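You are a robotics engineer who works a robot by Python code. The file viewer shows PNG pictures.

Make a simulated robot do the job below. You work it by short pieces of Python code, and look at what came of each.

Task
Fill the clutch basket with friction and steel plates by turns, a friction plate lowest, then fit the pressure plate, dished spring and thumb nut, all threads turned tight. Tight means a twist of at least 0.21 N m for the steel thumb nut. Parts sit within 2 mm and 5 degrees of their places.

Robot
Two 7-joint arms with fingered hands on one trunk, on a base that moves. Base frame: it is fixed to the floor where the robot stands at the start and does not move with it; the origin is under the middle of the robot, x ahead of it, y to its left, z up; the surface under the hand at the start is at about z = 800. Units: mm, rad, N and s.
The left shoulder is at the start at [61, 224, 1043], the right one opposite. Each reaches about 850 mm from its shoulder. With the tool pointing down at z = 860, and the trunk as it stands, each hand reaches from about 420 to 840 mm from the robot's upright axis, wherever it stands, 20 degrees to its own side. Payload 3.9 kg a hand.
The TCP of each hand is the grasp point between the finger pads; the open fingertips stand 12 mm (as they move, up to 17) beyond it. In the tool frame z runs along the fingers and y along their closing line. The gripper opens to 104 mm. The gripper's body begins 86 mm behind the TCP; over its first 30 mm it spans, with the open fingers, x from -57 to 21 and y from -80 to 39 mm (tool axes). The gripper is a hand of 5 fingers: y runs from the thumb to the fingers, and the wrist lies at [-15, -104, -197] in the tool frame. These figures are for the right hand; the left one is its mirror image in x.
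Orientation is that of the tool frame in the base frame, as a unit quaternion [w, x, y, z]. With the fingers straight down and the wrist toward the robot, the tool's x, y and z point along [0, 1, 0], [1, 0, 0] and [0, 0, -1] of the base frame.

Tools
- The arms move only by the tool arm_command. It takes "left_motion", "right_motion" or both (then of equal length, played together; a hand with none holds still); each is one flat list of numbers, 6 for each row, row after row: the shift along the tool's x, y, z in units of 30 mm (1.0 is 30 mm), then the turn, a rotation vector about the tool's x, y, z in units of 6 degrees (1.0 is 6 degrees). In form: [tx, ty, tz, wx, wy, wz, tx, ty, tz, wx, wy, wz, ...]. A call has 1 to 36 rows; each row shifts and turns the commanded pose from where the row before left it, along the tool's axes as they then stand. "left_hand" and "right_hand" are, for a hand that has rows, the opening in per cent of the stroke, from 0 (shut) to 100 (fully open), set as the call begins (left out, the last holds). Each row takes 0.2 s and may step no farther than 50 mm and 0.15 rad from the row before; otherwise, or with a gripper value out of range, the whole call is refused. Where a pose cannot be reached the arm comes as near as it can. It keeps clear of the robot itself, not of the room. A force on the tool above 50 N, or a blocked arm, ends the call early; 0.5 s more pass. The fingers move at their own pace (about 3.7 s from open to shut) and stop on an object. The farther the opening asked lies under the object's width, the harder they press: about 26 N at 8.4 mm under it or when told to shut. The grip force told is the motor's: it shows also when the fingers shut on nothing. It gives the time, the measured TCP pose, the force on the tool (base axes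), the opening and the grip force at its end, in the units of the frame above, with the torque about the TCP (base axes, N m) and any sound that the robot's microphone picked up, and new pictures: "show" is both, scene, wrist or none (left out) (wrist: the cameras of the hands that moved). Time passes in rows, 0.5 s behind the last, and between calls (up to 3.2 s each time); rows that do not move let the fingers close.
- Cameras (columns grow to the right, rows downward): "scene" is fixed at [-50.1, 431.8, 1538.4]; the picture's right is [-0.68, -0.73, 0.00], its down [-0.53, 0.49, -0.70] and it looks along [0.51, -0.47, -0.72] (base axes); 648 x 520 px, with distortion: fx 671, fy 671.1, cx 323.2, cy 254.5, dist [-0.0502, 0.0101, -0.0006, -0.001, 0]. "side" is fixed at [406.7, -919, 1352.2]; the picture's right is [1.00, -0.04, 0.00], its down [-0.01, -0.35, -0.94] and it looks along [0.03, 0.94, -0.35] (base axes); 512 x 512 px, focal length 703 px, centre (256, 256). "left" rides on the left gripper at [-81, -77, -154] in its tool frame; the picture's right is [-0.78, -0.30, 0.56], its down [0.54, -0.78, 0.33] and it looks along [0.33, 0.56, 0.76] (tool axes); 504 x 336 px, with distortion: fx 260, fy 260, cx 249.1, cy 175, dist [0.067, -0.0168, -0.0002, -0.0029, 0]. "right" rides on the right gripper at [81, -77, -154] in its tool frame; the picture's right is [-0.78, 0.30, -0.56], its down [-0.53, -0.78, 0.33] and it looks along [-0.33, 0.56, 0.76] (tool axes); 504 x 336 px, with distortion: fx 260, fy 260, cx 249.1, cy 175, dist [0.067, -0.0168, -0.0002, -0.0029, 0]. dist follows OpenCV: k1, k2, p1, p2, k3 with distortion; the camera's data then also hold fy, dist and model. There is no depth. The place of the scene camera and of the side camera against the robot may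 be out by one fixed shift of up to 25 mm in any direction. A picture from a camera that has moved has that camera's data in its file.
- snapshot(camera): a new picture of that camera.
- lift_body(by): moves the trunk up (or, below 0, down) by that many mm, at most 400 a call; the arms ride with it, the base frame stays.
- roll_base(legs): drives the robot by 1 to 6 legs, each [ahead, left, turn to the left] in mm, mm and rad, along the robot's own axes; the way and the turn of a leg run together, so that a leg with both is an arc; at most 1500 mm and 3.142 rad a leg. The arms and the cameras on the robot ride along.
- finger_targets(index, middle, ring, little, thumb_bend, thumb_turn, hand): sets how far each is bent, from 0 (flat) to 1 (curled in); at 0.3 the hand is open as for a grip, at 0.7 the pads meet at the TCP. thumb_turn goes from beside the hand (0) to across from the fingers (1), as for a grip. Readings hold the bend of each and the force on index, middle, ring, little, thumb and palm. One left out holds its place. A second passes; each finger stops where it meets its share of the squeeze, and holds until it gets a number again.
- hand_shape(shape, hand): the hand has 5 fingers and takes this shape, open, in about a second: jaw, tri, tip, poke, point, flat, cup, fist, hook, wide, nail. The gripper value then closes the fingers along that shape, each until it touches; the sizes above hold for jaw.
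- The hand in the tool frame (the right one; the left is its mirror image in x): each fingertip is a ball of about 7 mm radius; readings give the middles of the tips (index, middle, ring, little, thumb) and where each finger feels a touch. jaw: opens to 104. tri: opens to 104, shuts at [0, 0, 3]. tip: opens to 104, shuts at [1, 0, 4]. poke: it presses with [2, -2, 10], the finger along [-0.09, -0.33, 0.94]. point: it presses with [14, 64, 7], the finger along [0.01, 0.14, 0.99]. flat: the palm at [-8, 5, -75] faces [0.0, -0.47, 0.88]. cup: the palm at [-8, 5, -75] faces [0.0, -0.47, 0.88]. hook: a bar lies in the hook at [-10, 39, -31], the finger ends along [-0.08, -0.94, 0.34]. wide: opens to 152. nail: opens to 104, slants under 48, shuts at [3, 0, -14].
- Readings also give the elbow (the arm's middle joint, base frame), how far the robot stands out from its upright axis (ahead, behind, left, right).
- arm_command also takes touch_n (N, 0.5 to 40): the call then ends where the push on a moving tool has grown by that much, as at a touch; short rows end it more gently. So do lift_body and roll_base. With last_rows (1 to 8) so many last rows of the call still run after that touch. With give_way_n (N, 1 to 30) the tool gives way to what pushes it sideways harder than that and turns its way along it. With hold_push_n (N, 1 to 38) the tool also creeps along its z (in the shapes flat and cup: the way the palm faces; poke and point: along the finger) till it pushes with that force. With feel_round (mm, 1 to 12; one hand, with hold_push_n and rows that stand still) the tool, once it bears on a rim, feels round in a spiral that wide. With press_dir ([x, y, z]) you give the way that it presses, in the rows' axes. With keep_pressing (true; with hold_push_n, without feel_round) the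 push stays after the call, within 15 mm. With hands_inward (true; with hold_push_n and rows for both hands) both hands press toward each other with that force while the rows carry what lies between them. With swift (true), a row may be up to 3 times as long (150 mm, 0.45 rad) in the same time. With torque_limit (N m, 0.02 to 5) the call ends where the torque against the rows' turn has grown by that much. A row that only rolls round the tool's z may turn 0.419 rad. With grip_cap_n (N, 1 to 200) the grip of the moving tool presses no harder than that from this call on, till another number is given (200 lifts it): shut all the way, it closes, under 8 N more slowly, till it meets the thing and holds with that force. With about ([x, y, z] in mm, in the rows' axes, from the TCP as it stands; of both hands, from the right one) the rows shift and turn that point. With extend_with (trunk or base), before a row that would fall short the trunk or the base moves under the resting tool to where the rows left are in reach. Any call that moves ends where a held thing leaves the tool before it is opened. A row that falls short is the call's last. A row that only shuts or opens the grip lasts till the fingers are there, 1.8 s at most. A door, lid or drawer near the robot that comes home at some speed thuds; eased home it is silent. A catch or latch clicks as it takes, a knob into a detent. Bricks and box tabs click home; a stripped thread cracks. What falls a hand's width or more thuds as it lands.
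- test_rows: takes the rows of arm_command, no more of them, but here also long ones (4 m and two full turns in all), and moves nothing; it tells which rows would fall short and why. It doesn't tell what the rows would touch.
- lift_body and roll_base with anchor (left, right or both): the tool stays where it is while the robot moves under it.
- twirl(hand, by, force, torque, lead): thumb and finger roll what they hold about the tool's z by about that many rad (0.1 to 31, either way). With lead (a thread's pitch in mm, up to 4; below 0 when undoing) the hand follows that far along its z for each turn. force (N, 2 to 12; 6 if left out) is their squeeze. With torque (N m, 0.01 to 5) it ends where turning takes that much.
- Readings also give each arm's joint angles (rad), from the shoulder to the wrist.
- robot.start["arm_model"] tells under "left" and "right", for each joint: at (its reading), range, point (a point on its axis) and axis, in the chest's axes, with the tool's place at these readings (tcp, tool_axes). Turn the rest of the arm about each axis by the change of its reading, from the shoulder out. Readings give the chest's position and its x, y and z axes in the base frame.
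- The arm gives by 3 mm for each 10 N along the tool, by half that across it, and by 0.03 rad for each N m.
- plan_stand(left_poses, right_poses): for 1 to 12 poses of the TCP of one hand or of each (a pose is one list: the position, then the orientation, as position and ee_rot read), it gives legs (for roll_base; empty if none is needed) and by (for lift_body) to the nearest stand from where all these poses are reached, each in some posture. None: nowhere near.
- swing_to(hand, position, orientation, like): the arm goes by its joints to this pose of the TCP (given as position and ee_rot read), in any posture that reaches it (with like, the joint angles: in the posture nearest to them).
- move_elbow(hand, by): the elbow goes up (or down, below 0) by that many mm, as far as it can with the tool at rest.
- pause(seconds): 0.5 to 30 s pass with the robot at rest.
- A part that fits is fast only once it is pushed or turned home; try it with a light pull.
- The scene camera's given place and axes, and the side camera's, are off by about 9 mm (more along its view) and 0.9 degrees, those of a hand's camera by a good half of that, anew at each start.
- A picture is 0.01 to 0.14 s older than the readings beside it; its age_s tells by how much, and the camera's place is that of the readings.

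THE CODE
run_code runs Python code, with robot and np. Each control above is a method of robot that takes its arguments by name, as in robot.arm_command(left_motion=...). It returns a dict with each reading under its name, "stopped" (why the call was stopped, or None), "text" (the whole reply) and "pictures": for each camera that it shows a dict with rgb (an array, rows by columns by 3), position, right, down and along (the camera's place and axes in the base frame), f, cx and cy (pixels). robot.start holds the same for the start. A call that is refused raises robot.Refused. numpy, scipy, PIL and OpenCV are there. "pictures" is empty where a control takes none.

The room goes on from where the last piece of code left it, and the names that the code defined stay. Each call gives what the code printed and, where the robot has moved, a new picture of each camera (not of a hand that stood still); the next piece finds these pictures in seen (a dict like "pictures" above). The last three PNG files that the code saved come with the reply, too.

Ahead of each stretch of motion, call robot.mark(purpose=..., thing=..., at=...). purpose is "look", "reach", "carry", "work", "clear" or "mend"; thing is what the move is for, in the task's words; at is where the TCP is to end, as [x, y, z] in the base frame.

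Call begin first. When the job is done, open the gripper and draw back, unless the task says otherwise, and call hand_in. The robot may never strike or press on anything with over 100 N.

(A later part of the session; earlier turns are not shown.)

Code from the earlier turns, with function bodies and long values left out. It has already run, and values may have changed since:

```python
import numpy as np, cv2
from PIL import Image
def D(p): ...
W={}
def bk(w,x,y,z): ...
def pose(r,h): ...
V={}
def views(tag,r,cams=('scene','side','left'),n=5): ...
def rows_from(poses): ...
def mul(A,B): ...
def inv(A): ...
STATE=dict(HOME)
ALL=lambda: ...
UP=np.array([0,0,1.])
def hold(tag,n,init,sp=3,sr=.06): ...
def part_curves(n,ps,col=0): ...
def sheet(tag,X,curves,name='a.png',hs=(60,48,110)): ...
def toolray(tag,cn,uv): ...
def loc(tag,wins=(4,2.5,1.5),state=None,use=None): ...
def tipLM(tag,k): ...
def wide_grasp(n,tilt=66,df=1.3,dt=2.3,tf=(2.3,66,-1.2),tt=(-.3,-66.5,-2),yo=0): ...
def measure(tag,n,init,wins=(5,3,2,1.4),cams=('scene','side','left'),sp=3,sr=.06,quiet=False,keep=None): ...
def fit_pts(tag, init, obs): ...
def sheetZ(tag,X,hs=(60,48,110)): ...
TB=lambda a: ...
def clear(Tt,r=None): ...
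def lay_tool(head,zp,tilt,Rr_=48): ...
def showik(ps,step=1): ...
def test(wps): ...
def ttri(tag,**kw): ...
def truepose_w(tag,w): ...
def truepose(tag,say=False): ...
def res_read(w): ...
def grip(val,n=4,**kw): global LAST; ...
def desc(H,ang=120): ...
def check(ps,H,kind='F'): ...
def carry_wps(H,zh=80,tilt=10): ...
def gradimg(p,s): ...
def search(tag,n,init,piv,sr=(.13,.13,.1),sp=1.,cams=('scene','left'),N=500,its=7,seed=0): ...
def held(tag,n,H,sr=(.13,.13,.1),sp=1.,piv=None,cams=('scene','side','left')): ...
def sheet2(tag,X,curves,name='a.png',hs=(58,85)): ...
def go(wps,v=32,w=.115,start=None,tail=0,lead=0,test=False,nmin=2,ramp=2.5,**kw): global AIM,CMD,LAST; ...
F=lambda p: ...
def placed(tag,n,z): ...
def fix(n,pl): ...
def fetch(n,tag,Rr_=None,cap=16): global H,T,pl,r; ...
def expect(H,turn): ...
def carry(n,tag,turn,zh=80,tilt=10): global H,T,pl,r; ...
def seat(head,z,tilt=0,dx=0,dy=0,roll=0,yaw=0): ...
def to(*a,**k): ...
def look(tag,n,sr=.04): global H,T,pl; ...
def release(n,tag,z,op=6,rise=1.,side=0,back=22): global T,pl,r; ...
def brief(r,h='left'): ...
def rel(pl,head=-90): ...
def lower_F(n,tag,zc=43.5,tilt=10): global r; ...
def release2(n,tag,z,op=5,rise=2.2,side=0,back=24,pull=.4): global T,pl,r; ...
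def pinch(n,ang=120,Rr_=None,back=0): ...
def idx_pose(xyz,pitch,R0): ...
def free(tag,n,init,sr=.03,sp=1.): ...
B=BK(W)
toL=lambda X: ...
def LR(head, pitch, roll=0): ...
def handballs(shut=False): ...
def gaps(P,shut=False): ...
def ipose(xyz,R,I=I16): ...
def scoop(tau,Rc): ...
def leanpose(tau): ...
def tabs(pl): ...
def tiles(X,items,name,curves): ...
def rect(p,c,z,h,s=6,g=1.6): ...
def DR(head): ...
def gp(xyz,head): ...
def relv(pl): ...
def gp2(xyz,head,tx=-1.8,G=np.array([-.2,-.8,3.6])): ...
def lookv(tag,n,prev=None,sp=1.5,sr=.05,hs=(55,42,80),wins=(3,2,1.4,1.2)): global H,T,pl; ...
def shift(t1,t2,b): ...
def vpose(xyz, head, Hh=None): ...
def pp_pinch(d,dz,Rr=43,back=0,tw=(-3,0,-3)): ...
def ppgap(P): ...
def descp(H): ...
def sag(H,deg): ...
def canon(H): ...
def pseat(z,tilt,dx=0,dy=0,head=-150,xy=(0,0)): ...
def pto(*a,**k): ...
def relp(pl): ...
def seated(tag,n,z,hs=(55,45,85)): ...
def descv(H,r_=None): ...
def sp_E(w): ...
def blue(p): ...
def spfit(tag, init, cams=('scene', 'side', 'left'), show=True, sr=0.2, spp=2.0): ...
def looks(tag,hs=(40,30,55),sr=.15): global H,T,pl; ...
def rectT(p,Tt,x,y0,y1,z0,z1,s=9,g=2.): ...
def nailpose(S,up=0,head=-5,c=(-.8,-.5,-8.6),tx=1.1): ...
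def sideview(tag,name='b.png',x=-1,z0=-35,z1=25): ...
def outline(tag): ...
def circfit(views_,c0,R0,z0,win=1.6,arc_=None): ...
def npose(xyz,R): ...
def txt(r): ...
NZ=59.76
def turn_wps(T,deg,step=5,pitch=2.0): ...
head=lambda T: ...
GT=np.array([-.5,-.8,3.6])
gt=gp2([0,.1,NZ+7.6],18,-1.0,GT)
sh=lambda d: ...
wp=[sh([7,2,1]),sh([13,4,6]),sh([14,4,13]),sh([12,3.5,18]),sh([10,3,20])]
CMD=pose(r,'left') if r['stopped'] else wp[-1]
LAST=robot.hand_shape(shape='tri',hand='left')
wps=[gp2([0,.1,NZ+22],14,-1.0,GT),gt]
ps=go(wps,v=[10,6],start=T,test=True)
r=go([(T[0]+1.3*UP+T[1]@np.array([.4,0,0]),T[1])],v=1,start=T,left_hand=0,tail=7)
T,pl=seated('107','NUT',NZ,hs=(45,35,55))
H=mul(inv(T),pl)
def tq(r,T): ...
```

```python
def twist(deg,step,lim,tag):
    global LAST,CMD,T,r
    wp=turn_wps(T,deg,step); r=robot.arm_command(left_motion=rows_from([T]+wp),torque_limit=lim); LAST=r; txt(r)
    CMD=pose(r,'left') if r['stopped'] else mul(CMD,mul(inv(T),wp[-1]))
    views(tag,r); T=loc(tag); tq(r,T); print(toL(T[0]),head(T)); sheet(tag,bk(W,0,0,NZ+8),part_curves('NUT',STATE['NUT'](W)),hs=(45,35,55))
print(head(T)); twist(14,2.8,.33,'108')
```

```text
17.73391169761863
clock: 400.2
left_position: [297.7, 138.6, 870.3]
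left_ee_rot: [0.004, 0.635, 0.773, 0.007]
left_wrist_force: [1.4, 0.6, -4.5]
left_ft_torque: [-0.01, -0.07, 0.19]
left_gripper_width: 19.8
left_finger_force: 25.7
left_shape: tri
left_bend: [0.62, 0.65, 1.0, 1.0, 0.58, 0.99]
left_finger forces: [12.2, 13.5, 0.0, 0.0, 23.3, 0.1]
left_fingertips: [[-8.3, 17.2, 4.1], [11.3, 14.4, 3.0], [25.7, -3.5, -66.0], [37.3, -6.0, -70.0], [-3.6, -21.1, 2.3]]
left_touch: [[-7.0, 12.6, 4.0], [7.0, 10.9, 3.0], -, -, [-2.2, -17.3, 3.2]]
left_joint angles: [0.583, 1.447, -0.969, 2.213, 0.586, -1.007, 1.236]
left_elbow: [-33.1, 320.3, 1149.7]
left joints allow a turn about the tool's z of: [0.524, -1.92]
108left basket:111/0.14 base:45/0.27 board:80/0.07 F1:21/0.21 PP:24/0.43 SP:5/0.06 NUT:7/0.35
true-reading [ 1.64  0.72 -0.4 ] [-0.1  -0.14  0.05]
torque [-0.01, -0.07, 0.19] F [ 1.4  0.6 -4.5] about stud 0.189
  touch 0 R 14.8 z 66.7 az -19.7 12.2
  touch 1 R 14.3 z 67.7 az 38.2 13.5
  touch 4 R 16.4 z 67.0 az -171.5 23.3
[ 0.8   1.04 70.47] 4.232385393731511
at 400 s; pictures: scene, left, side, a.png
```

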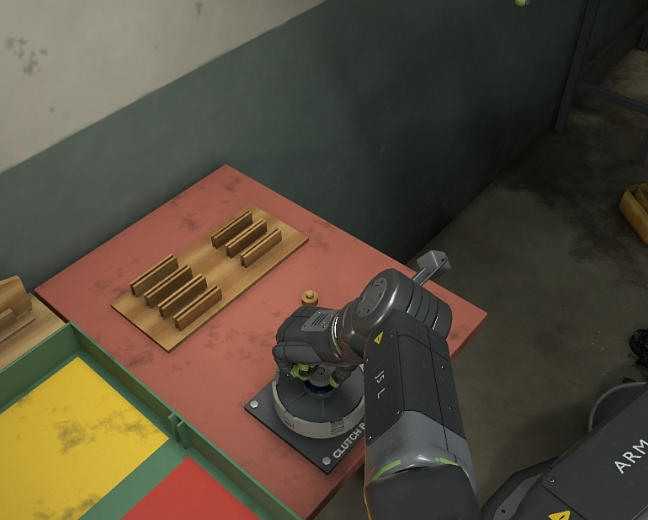

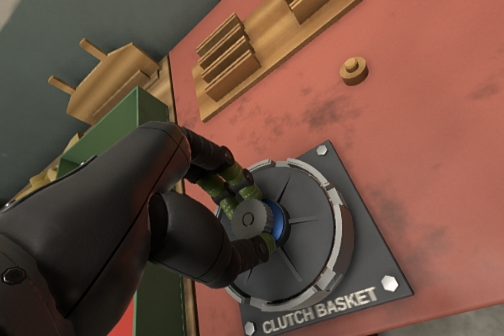

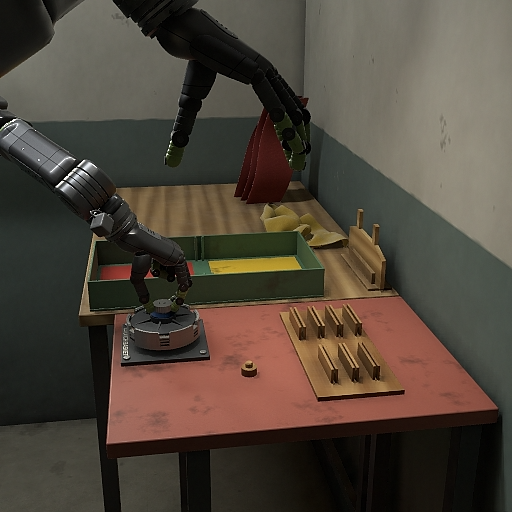

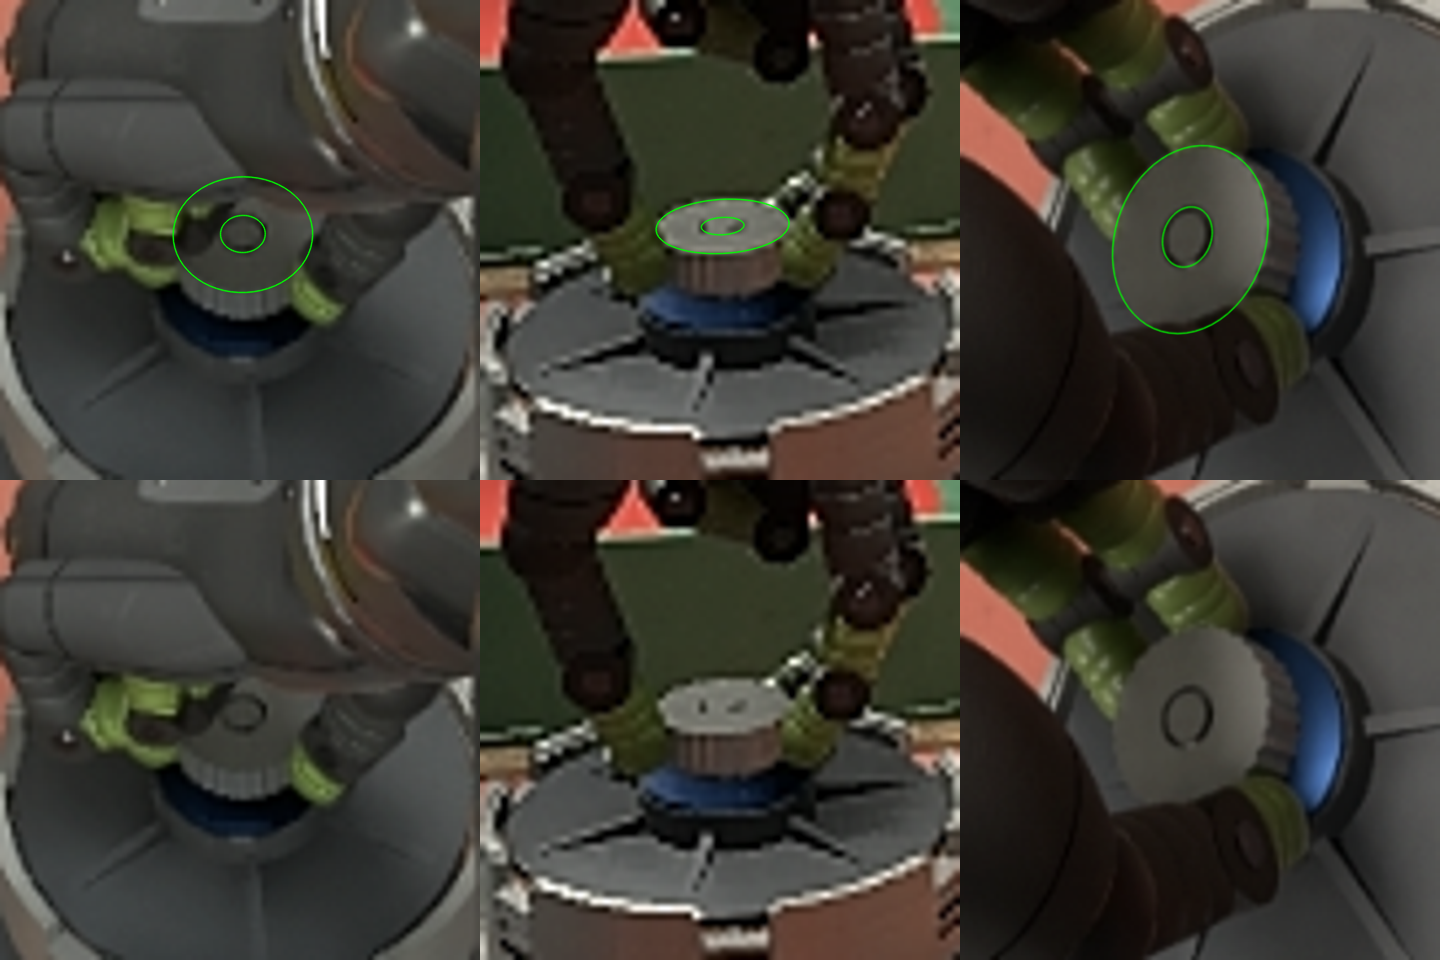

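```python
twist(11,2.8,.16,'109')
```

```text
clock: 402.4
left_position: [299.3, 138.0, 871.3]
left_ee_rot: [0.006, 0.7, 0.714, 0.007]
left_wrist_force: [-1.2, -0.9, -1.1]
left_ft_torque: [-0.02, 0.01, 0.38]
left_gripper_width: 19.8
left_finger_force: 25.9
left_shape: tri
left_bend: [0.62, 0.65, 1.0, 1.0, 0.58, 1.0]
left_finger forces: [10.9, 17.0, 0.1, 0.1, 27.7, 0.0]
left_fingertips: [[-8.3, 17.2, 4.1], [11.3, 14.4, 3.0], [25.7, -3.5, -66.0], [37.3, -6.0, -70.0], [-0.8, -21.5, 2.8]]
left_touch: [[-6.9, 12.7, 3.8], [9.0, 11.3, 2.2], -, -, [0.0, -17.0, 2.7]]
left_joint angles: [0.579, 1.489, -0.976, 2.176, 0.675, -0.836, 1.033]
left_elbow: [-39.4, 322.5, 1161.6]
left joints allow a turn about the tool's z of: [0.349, -2.094]
stopped in row 4 (left hand): the torque grew by the amount asked; the commanded pose is now the measured one
109left basket:114/0.16 base:66/0.14 board:74/0.10 F1:17/0.32 PP:26/0.31 SP:4/0.11 NUT:8/0.12
true-reading [ 0.36  0.42 -1.32] [ 0.03 -0.05  0.08]
torque [-0.02, 0.01, 0.38] F [-1.2 -0.9 -1.1] about stud 0.379
  touch 0 R 15.3 z 67.0 az -31.7 10.9
  touch 1 R 15.4 z 68.6 az 31.0 17.0
  touch 4 R 16.0 z 67.5 az 173.4 27.7
[ 1.01  0.11 70.55] -5.803103955305083
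at 402 s; pictures: scene, left, side, a.png
```

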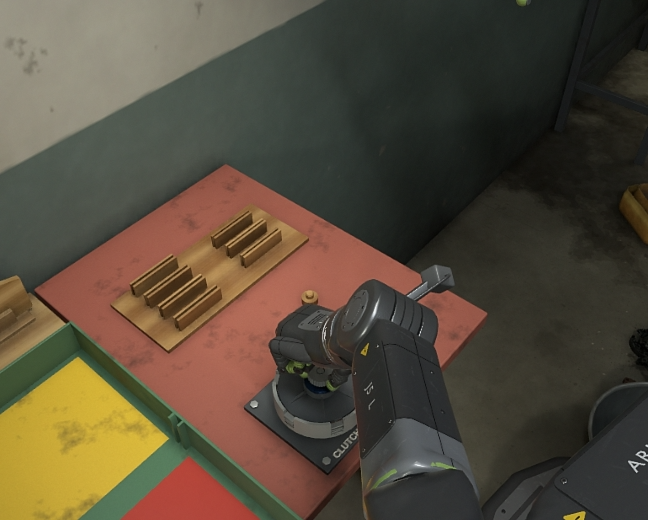

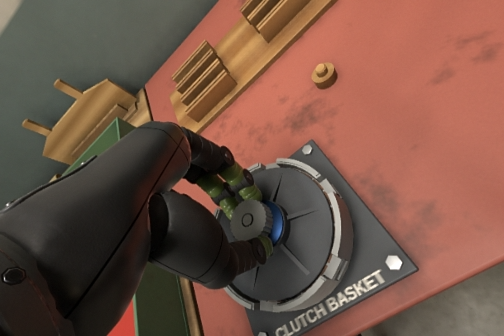

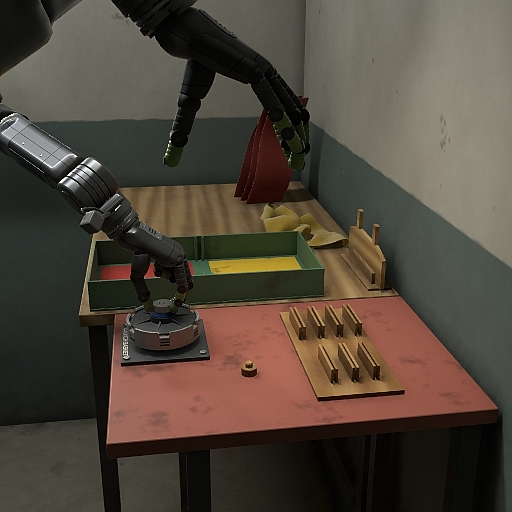

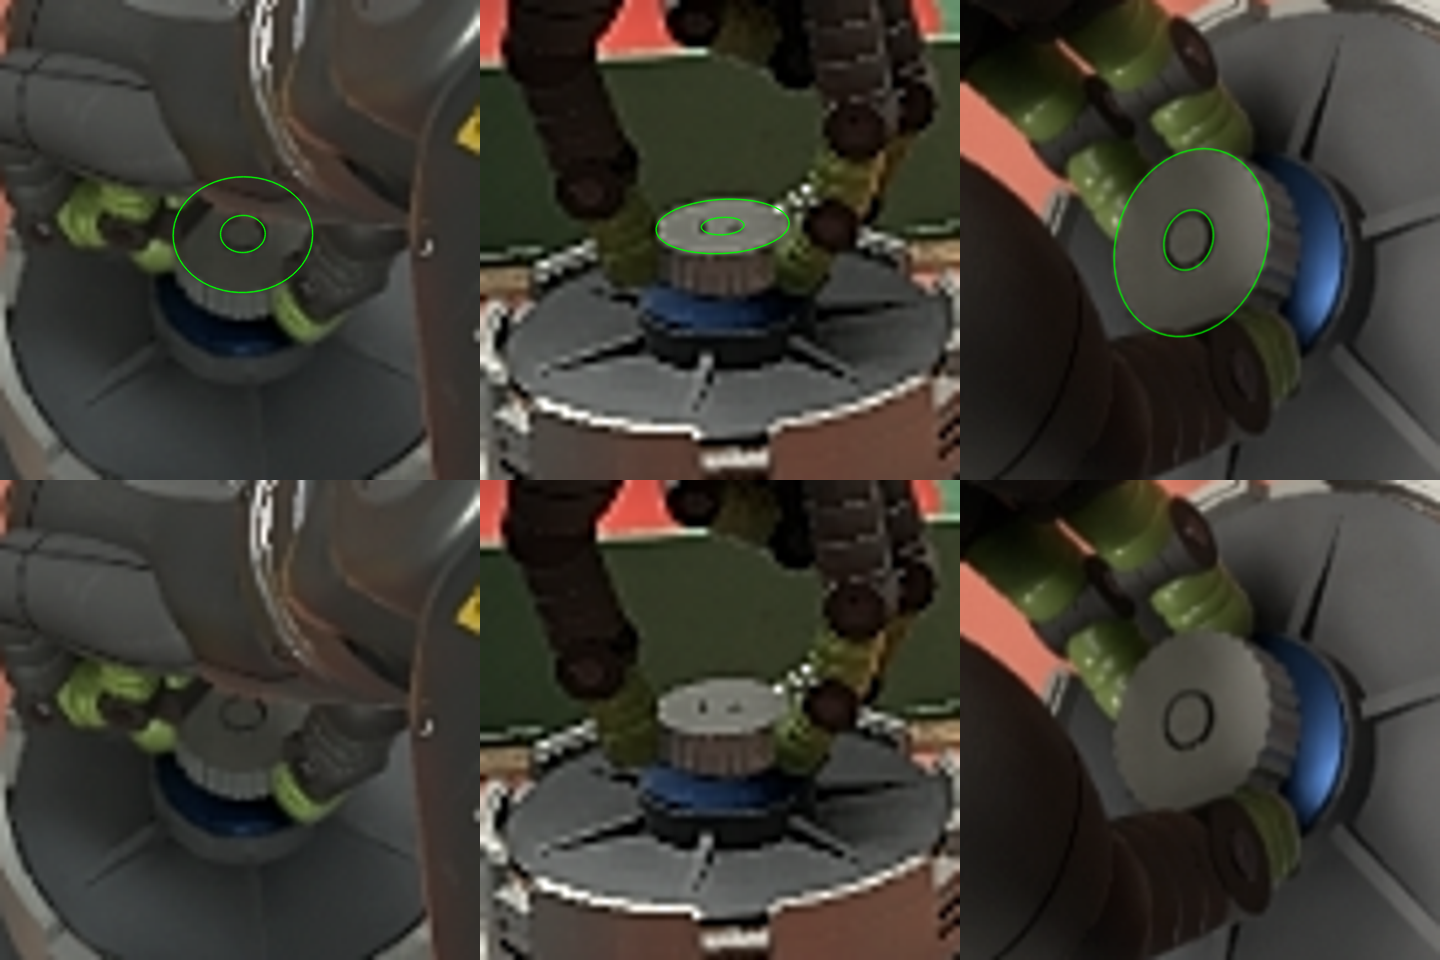

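```python
end=gp2([10,-15,200],12,0,GT)
robot.mark(purpose='clear',thing='thumb nut',at=end[0].round(1).tolist())
r=go([(T[0]+35*UP,T[1]),end],v=[14,30],start=T,lead=4,left_hand=70); txt(r)
views('110',r,n=8)
STATE.pop('NUT'); T,pl=seated('110','NUT',NZ,hs=(85,80,100)); NF=pl; fix('NUT',pl)
keep={k:W[k] for k in ('vp_110left','vr_110left')}
pp=measure('110','PP',STATE['PP'](W),keep=keep,wins=(2.,1.4,1.2),sp=1.5,sr=.03); relv(pp); print('was',relv(STATE['PP'](W)))
```

```text
rows 13 reading-cmd [-1.76 -0.29 -0.65] [-0.19  0.24 -0.86]
clock: 406.6
left_position: [309.0, 124.6, 1003.7]
left_ee_rot: [-0.001, 0.587, 0.809, -0.003]
left_wrist_force: [-0.8, -0.4, 0.9]
left_ft_torque: [0.0, -0.05, -0.03]
left_gripper_width: 72.1
left_finger_force: 0.0
left_shape: tri
left_bend: [0.42, 0.42, 0.95, 0.96, 0.43, 0.99]
left_finger forces: [0.0, 0.0, 0.0, 0.1, 0.0, 0.1]
left_fingertips: [[-8.5, 44.2, 4.1], [8.8, 42.9, 3.8], [25.2, -7.2, -56.1], [36.1, -8.5, -62.7], [0.1, -45.2, 2.7]]
left_joint angles: [0.862, 1.382, -0.735, 2.288, 0.96, -1.468, 1.145]
left_elbow: [-7.0, 314.7, 1154.0]
left joints allow a turn about the tool's z of: [4.014, -1.745]
110left basket:118/0.14 base:44/0.20 board:115/0.11 F1:22/0.23 PP:18/0.14 SP:2/0.45
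true-reading [ 1.11  0.88 -1.17] [-0.   -0.15  0.02]
h110NUT [0.0005, 0.0963, -0.1579, 0.0066, -0.0018, 0.0] +- [0.1378, 0.1229, 0.102, 0.0074, 0.0089, 0.03]
scene NUT:29/0.09
side NUT:30/0.08
110left basket:116/0.14 base:47/0.21 board:116/0.11 F1:23/0.24 PP:20/0.16 SP:3/0.40 NUT:26/0.07
part at [ 0.01  0.1  59.6 ] lean [-0.15 -0.36]
h110PP [0.0221, 0.218, 0.0298, -0.0031, 0.0074, 0.0] +- [0.1285, 0.1016, 0.1518, 0.0045, 0.0051, 0.03]
scene PP:27/0.17
side PP:16/0.24
110left basket:113/0.14 base:47/0.22 board:116/0.11 F1:24/0.24 PP:18/0.24 SP:1/0.51 NUT:26/0.07
part at [ 0.05  0.51 40.93] lean [0.44 0.13]
part at [ 0.   0.3 40.9] lean [0. 0.]
was [ 0.   0.3 40.9  0.   0. ]
at 407 s; pictures: scene, left, side, a.png
```

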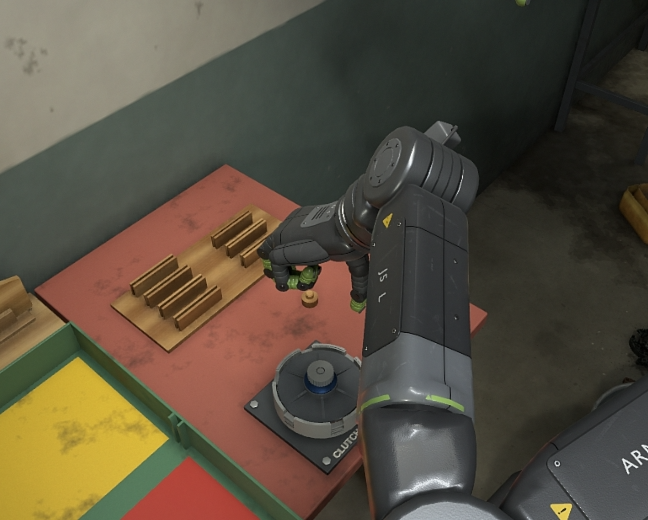

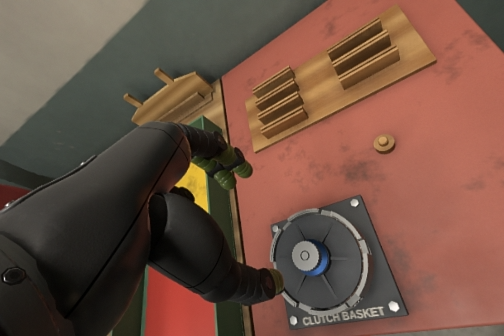

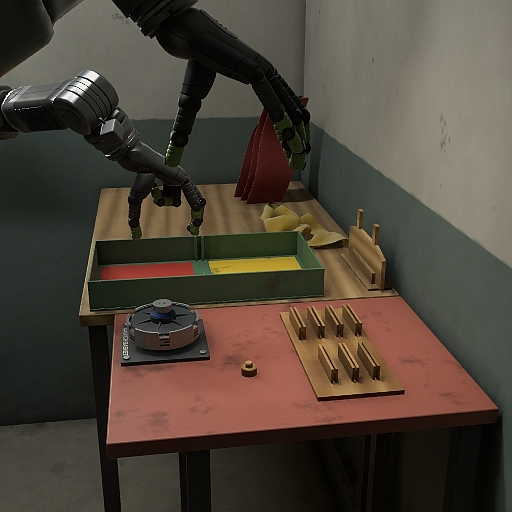

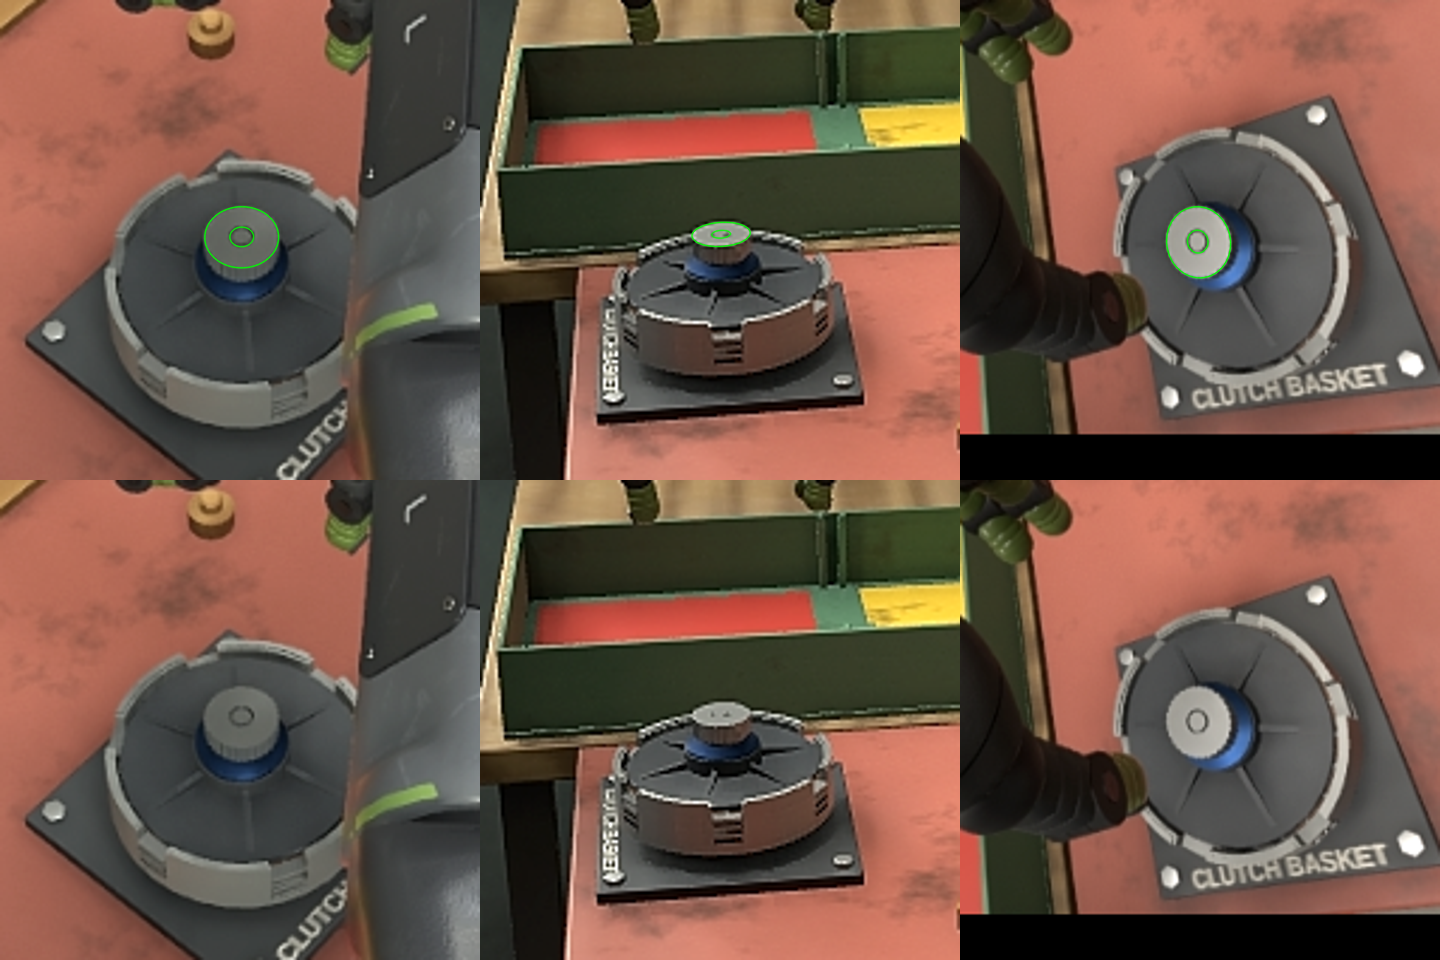

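```python
cv=part_curves('SP',STATE['SP'](W),1)[:1]+part_curves('NUT',NF)
tiles(bk(W,0,0,60),[(V['110']['scene'],32,1.4),(V['110']['side'],32,1.4),(V['110']['left'],35,1.3)],'a.png',cv)
S0=robot.start['pictures']
u=lambda a:np.clip(a,0,255).astype(np.uint8)
Image.fromarray(np.vstack([np.hstack([u(P['scene']['rgb'])[:512],u(P['side']['rgb'])]) for P in (S0,V['110'])])).save('b.png')
```

```text
at 407 s; pictures: a.png, b.png
```

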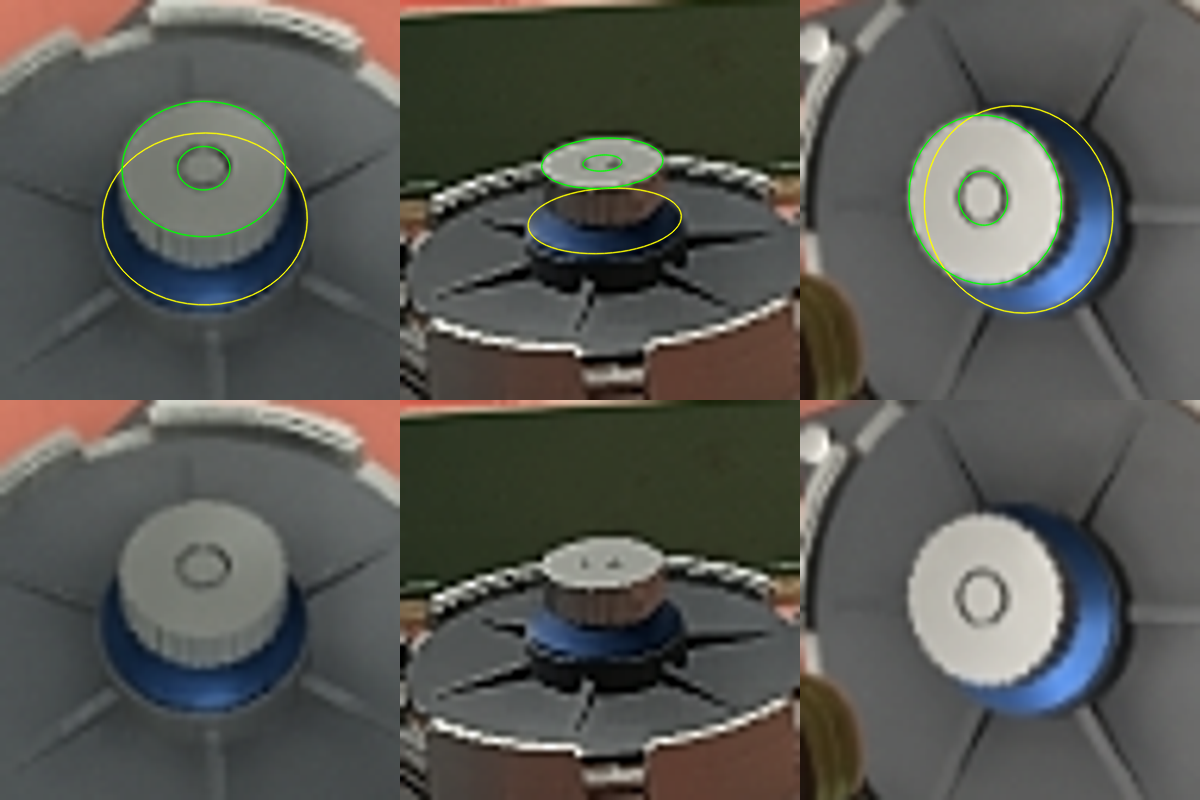

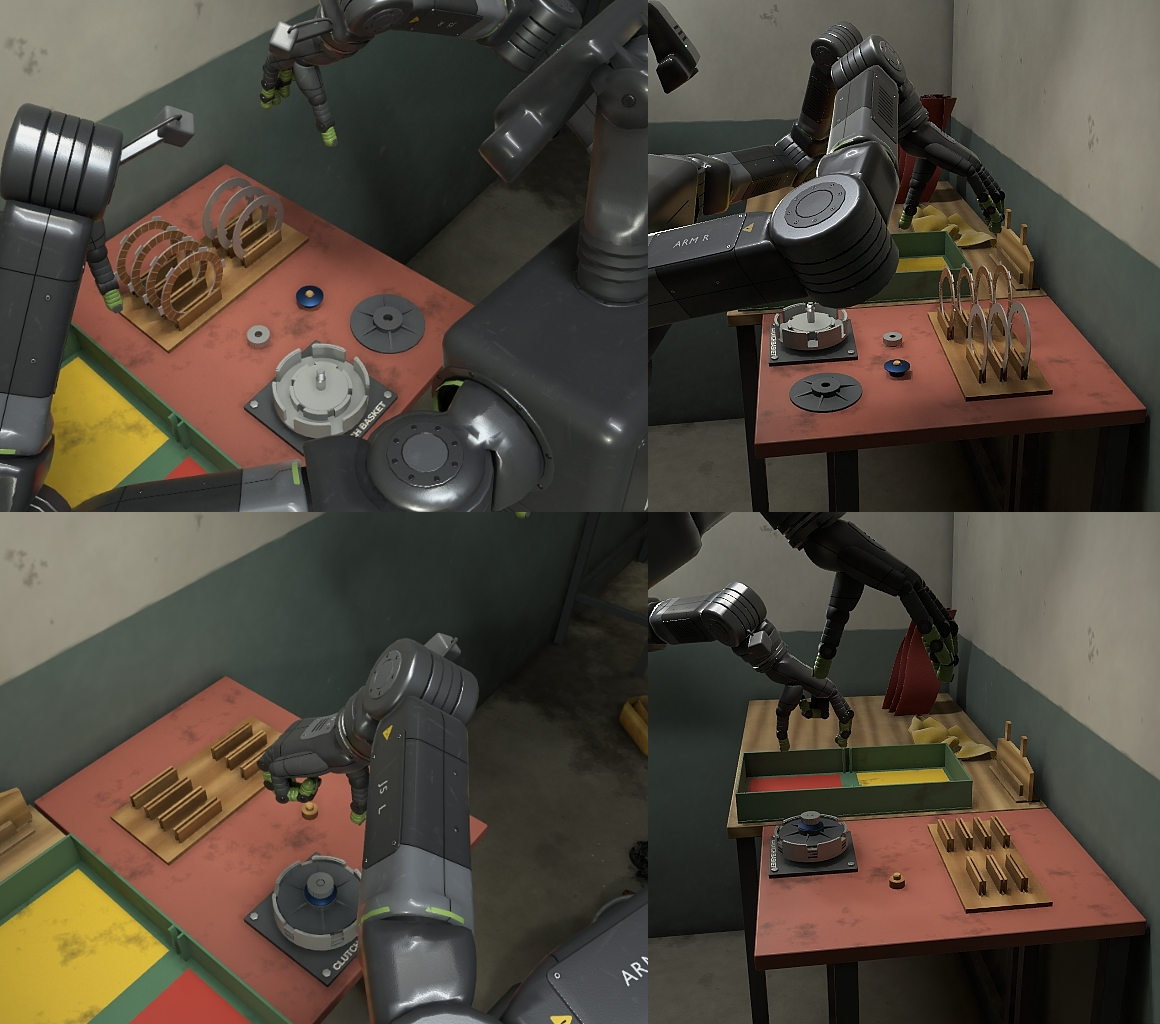

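Request:
hand_in()

```text
Handed in.
```

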